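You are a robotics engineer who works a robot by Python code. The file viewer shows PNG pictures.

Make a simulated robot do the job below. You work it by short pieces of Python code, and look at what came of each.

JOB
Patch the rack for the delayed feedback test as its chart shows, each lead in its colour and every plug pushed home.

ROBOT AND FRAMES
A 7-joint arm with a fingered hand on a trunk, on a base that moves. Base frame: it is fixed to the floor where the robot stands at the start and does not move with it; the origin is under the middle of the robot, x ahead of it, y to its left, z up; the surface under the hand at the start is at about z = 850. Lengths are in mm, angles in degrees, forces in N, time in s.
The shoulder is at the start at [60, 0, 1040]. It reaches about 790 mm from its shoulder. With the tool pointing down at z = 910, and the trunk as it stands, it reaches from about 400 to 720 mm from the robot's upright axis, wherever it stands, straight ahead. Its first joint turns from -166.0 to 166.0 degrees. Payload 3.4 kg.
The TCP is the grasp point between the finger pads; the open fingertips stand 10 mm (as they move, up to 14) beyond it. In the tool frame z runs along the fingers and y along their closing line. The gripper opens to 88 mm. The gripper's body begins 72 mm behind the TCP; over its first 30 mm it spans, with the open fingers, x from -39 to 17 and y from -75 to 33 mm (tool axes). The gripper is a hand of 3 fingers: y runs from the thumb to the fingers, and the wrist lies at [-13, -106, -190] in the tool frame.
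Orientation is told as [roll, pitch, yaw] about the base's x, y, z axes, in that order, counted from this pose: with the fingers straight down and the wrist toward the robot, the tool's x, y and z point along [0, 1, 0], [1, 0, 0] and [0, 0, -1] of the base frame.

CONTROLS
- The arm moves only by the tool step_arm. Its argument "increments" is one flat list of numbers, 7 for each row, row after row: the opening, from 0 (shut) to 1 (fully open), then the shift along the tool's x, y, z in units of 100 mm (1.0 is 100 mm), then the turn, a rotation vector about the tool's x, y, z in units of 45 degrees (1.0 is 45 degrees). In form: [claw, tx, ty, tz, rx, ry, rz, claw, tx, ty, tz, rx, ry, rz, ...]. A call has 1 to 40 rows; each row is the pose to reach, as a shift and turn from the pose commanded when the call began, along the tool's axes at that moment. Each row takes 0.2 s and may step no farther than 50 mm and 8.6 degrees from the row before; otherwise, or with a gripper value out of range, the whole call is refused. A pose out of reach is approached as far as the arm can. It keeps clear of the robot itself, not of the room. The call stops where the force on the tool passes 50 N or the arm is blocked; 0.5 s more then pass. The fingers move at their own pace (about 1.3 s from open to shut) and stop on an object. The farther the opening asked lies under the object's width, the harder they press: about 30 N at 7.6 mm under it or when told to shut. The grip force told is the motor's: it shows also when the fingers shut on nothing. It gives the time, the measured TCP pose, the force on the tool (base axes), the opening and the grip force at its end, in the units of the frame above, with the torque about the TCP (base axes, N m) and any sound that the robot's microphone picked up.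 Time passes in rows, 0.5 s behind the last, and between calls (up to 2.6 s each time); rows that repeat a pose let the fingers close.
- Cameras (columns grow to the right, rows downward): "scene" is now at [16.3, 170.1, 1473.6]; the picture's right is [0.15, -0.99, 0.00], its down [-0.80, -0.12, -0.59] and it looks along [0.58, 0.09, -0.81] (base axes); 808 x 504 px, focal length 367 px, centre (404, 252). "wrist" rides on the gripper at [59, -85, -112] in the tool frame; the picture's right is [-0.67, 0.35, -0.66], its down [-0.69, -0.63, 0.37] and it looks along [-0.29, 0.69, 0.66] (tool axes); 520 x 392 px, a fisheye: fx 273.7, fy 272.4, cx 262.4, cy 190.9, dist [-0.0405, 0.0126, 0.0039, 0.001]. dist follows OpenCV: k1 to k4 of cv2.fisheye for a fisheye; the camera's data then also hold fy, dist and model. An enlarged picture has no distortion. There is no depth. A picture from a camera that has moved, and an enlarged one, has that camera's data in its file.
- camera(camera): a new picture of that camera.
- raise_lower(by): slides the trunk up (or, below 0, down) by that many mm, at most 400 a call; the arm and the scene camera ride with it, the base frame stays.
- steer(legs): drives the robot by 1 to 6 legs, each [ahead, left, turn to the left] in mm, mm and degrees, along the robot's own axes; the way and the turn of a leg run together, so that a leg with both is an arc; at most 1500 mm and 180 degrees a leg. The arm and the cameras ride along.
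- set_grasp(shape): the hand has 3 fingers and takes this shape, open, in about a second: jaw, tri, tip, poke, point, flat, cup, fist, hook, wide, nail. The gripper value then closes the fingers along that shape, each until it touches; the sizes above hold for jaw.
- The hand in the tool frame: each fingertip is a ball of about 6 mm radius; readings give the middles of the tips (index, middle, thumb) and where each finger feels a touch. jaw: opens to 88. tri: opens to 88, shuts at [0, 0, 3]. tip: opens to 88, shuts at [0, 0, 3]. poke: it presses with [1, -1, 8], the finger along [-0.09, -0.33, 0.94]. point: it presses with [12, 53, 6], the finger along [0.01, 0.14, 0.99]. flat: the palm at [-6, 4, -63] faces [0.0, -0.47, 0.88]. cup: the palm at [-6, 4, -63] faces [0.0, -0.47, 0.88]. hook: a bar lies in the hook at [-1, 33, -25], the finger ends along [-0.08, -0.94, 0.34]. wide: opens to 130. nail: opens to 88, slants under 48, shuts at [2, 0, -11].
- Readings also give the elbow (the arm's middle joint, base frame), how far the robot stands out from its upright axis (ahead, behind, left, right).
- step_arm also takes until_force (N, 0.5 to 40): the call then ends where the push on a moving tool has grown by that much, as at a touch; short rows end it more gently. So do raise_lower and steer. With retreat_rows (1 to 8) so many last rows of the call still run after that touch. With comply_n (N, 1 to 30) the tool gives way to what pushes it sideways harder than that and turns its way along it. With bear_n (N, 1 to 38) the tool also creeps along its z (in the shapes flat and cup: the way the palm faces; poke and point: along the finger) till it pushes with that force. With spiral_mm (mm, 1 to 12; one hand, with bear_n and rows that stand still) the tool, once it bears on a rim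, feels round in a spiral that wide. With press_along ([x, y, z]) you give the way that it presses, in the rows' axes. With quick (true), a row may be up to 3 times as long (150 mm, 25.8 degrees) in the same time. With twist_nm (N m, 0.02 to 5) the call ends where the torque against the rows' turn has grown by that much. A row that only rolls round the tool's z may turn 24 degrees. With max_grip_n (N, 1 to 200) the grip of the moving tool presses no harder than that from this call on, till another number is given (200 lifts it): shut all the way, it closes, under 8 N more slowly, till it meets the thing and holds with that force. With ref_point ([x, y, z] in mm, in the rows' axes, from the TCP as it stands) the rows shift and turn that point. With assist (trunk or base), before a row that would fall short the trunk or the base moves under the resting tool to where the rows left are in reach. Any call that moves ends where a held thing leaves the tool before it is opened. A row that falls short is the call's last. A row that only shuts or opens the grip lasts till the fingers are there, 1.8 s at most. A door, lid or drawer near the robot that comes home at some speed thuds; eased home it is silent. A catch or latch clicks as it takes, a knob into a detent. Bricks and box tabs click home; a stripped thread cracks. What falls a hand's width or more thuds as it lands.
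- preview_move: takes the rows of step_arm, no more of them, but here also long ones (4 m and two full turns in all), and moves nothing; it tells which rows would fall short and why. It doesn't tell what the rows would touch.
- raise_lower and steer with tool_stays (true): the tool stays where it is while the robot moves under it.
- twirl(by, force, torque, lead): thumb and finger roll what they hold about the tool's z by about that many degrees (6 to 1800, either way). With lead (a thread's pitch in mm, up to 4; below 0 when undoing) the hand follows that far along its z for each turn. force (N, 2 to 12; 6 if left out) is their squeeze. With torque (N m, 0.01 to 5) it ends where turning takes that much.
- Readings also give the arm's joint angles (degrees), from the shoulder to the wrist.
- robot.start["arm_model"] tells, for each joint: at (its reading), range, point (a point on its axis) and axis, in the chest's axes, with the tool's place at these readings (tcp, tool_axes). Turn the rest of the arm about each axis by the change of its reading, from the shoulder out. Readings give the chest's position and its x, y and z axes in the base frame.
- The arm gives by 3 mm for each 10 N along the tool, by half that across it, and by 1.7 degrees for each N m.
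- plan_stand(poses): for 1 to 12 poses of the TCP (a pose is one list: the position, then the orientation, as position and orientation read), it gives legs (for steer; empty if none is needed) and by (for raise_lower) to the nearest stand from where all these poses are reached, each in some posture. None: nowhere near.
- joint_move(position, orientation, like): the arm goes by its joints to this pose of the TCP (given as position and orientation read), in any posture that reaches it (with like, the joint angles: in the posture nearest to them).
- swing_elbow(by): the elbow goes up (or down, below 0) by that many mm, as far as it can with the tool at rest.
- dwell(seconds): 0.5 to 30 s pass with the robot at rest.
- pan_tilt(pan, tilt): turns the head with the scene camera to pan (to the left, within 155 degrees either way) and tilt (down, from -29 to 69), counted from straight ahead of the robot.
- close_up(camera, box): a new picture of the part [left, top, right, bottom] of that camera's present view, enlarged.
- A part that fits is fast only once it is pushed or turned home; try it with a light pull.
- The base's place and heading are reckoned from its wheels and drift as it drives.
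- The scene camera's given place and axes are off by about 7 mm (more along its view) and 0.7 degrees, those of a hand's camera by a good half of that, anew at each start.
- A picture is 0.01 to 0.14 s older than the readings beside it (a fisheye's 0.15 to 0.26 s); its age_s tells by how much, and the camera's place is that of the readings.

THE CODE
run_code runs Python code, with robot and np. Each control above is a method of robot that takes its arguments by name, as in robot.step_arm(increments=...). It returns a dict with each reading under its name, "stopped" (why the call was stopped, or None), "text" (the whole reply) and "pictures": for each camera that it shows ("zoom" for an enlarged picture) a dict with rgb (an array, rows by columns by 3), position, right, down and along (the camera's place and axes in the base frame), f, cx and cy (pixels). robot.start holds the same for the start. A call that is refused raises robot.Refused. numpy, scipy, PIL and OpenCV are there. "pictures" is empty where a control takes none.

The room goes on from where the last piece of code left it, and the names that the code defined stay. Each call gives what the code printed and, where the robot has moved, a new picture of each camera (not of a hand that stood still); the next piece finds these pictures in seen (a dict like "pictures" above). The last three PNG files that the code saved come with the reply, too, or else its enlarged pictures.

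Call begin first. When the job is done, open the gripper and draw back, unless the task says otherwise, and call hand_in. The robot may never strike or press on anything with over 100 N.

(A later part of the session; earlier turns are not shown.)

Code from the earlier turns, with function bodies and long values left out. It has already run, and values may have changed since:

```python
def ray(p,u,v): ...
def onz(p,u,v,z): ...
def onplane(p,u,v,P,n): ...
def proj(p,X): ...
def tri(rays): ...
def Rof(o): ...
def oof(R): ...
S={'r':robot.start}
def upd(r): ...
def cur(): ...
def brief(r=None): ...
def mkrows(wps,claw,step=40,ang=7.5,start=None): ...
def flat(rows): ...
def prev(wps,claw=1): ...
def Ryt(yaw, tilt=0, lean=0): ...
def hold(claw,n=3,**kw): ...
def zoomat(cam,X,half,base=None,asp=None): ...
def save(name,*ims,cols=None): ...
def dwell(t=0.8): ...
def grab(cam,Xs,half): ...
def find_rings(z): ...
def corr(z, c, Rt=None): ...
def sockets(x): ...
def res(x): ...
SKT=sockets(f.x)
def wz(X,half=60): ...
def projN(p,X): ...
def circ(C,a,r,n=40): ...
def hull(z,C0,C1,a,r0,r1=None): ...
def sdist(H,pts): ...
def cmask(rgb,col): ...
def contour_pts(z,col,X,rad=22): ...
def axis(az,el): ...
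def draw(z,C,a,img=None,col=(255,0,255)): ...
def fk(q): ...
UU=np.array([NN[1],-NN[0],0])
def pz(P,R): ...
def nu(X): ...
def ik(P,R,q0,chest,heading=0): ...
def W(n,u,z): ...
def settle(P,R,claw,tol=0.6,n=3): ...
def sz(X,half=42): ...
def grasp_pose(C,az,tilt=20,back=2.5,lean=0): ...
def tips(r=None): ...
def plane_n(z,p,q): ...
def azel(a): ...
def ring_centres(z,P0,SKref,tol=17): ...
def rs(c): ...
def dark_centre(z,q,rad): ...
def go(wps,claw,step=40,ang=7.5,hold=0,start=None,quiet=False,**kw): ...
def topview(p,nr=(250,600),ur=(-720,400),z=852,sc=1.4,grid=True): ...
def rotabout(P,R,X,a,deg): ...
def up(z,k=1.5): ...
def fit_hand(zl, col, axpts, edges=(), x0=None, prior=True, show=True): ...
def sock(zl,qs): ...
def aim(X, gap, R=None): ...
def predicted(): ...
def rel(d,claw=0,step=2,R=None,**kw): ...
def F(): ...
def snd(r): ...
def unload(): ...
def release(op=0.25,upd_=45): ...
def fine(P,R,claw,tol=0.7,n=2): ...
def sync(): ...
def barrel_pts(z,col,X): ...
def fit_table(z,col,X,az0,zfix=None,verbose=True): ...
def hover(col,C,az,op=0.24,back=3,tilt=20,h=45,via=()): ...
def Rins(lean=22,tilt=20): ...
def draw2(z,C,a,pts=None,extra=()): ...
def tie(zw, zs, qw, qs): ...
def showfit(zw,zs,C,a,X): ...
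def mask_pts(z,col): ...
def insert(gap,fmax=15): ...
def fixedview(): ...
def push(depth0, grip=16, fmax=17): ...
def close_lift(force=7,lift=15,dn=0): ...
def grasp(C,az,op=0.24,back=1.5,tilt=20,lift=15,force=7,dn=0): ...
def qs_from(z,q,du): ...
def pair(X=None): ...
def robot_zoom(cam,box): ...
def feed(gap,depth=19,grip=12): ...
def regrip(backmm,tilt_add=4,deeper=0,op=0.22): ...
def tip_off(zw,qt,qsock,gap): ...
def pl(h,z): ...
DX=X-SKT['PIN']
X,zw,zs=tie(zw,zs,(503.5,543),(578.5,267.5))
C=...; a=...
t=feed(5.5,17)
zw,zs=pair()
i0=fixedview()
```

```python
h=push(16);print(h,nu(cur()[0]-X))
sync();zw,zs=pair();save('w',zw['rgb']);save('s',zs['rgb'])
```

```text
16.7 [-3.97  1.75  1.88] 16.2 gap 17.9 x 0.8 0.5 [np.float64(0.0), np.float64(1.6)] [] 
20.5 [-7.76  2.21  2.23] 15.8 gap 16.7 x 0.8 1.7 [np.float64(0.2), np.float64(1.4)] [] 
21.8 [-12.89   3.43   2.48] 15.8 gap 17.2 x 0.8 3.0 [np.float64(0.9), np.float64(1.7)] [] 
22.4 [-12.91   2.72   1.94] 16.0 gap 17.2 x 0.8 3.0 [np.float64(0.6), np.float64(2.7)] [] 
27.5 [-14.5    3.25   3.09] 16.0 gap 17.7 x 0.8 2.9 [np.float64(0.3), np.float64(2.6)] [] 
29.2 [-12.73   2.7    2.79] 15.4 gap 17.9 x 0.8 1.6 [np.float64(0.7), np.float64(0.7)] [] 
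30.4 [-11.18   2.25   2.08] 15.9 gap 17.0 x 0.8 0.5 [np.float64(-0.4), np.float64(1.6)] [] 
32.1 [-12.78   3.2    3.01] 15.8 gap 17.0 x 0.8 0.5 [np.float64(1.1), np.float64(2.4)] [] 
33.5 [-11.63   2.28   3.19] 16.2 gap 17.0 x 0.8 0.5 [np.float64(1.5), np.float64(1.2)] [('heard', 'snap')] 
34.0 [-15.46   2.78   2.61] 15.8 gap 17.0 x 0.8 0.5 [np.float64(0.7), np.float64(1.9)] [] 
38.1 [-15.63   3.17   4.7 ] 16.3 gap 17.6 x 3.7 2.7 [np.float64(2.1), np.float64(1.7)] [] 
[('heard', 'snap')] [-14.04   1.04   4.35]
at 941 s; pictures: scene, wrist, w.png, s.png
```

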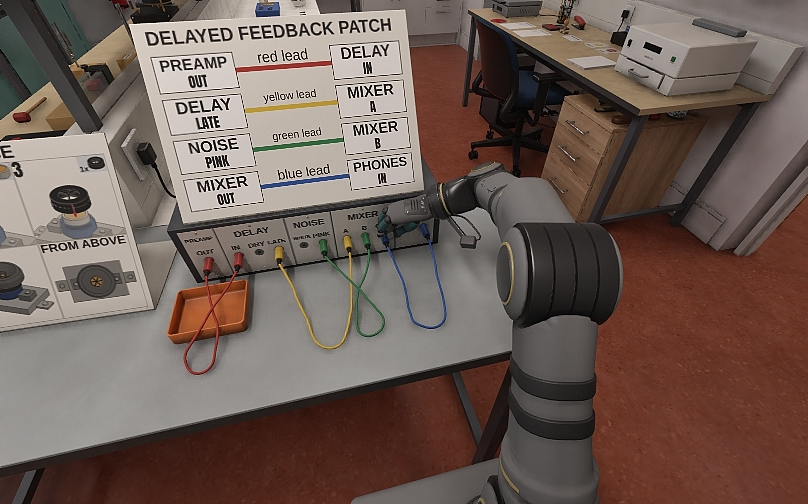

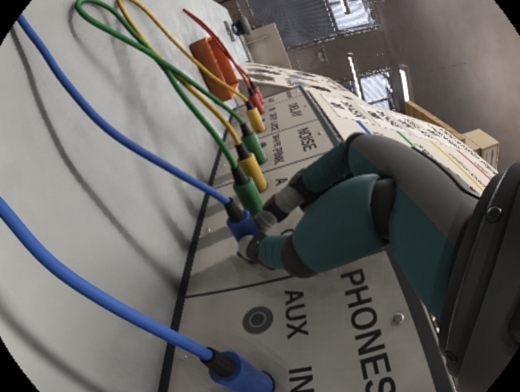

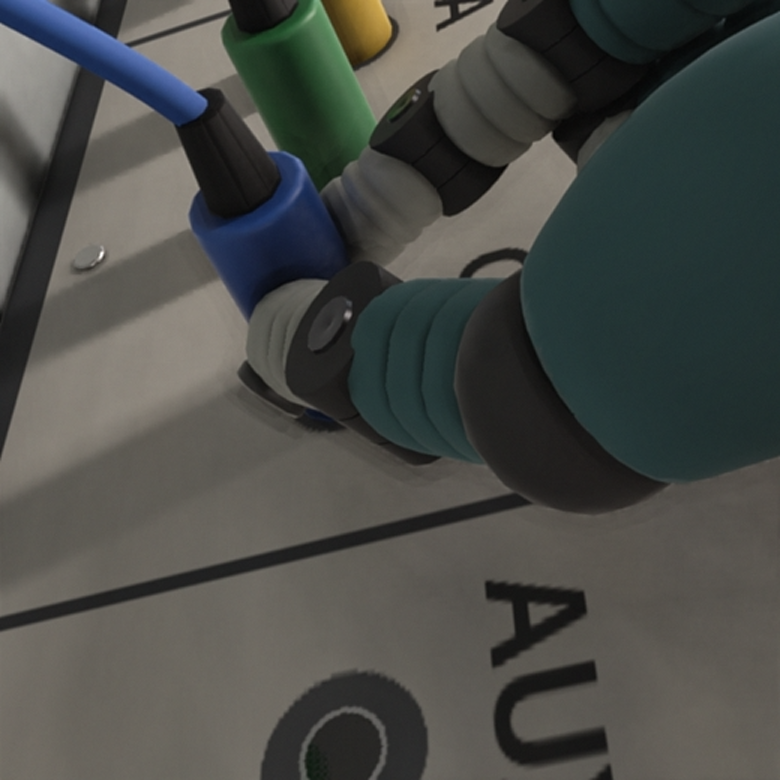

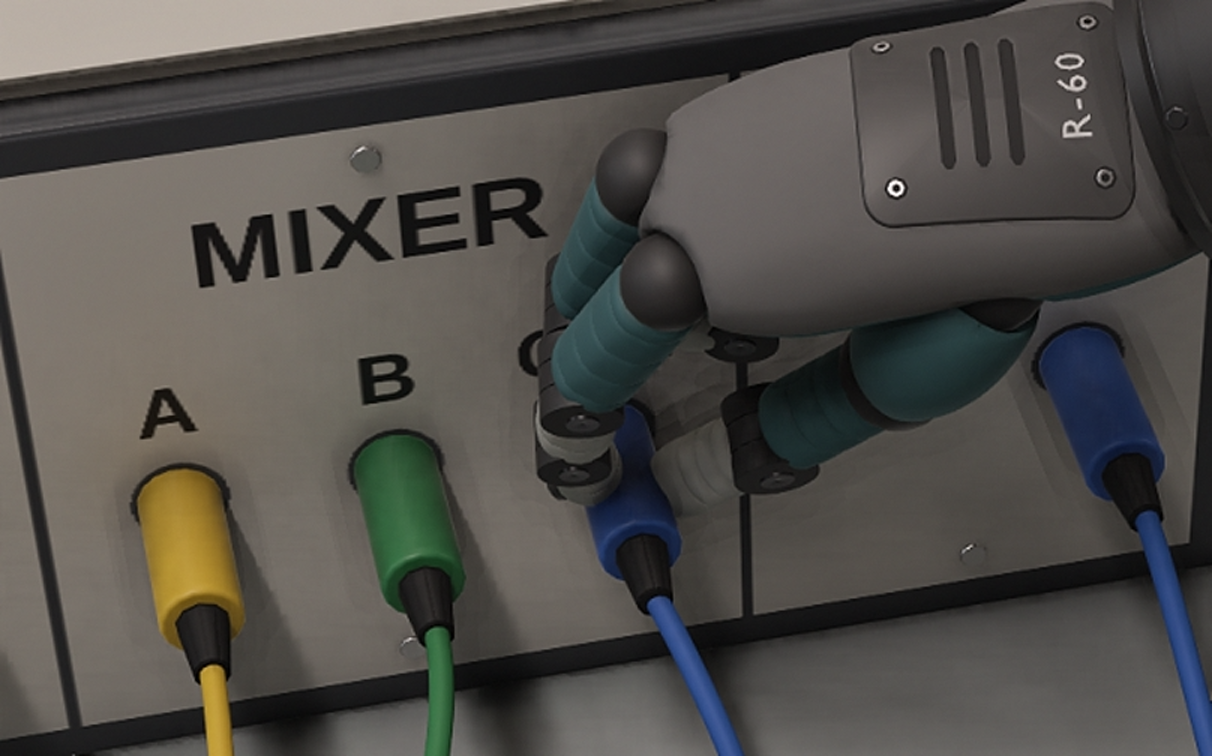

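```python
unload();release(0.22)
go([(W(480,150,985),Rins(15,22))],0.25,step=10,ang=3,until_force=4);dwell(0.8);sync()
zw=wz(W(545,120,908),70);save('w',zw['rgb'])
go([(W(420,260,1030),Ryt(70,15))],0.25,step=15,ang=4,until_force=4);dwell(0.8);sync()
za=sz(W(550,-125,908),50);zb=sz(W(550,95,908),50)
save('a',np.vstack([za['rgb'],zb['rgb']]))
zc=sz(W(570,-20,990),170);save('b',zc['rgb'])
```

```text
unloaded [-2.24  3.77  5.07]
[]
at 960 s; pictures: scene, wrist, w.png, a.png, b.png
```

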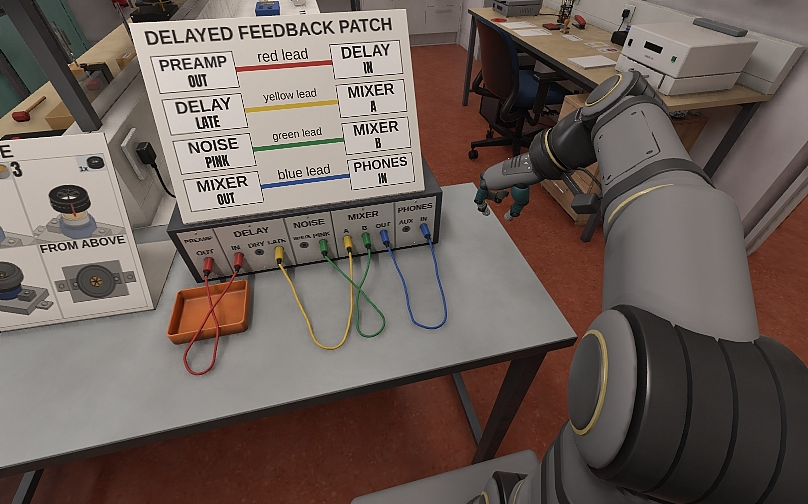

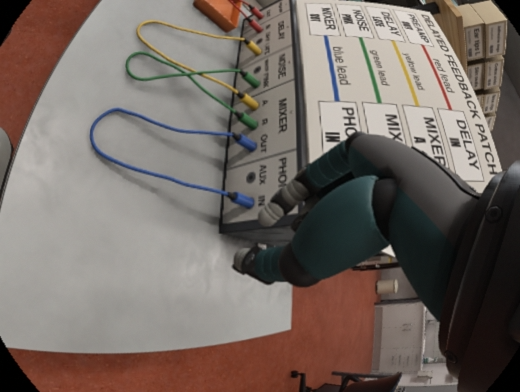

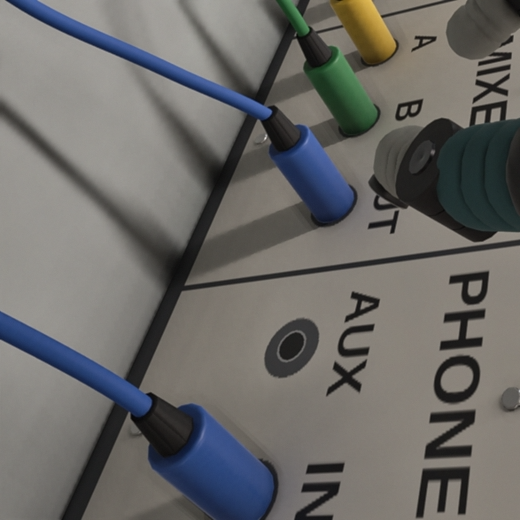

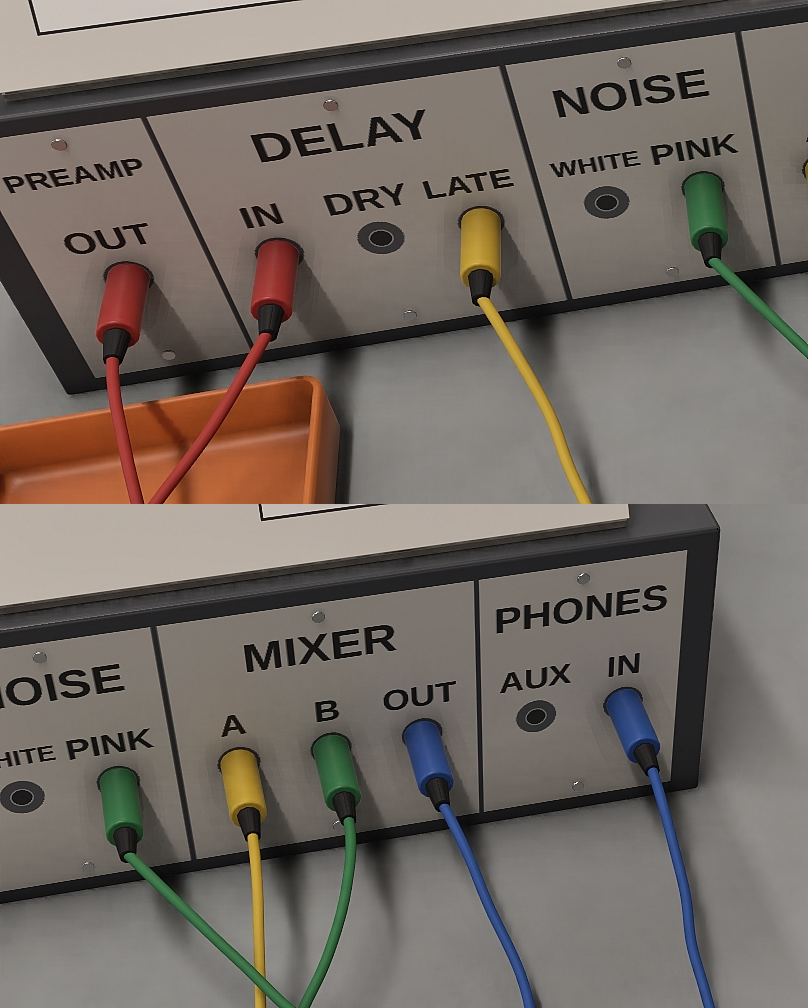

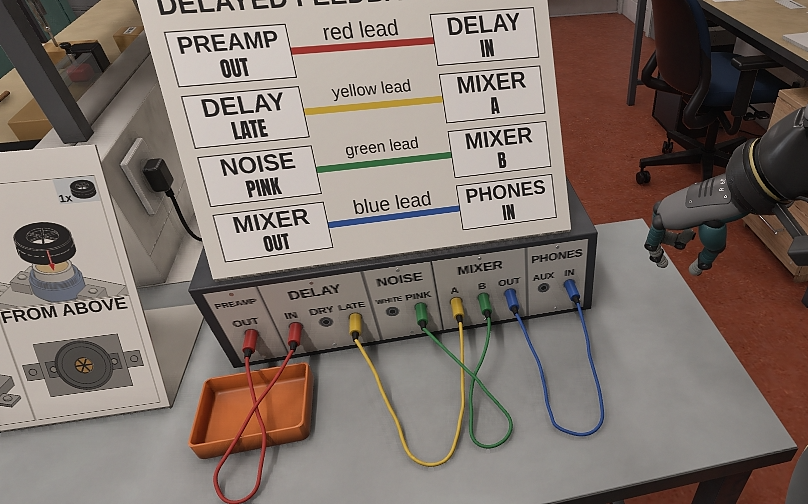

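```python
go([(W(380,290,1090),Ryt(45,8))],1,step=15,ang=5,until_force=5);hold(1,4);dwell(3)
upd(robot.pan_tilt(pan=12,tilt=44))
print(nu(cur()[0]),S['r']['gripper_width'],F())
zc=sz(W(530,-20,900),130);save('b',zc['rgb'])
```

```text
[ 378.37  289.35 1090.1 ] 83.9 [ 0.44  0.31 -0.2 ]
at 969 s; pictures: scene, wrist, b.png
```

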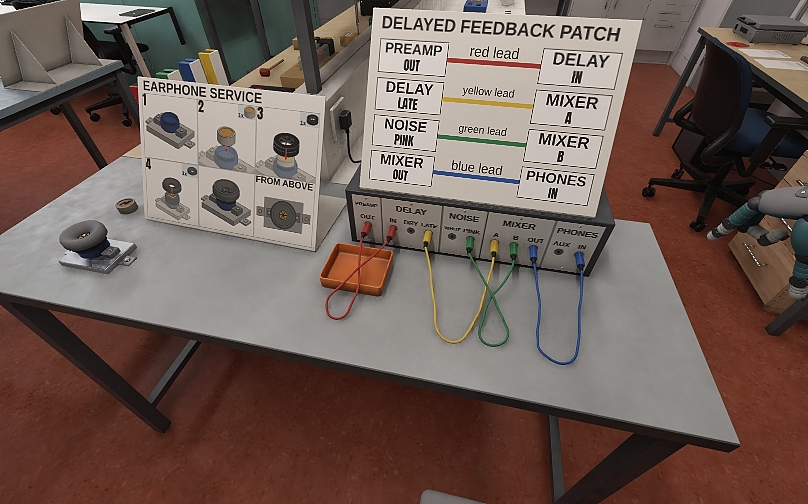

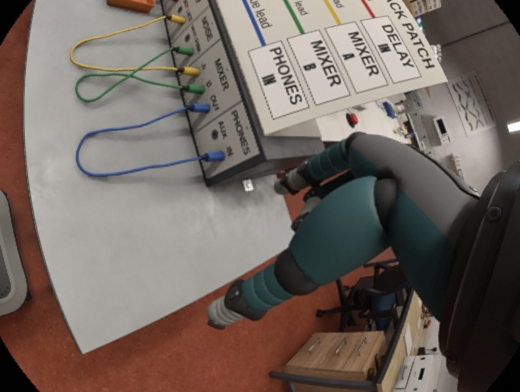

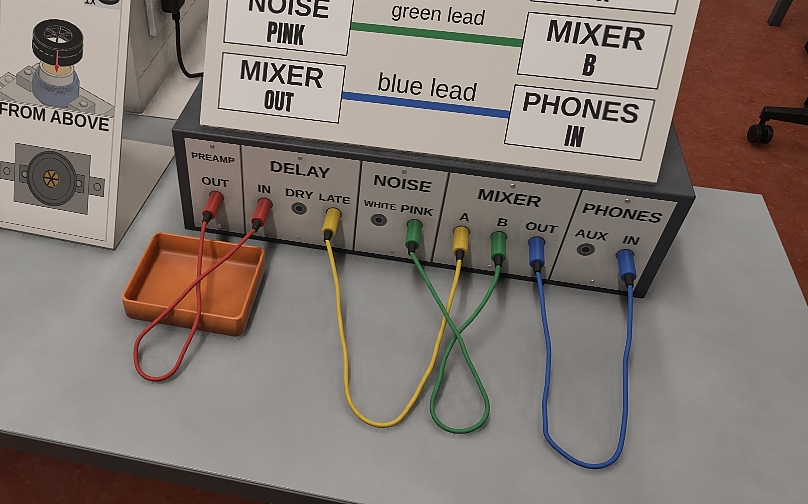

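Request:
hand_in()

```text
Handed in.
```

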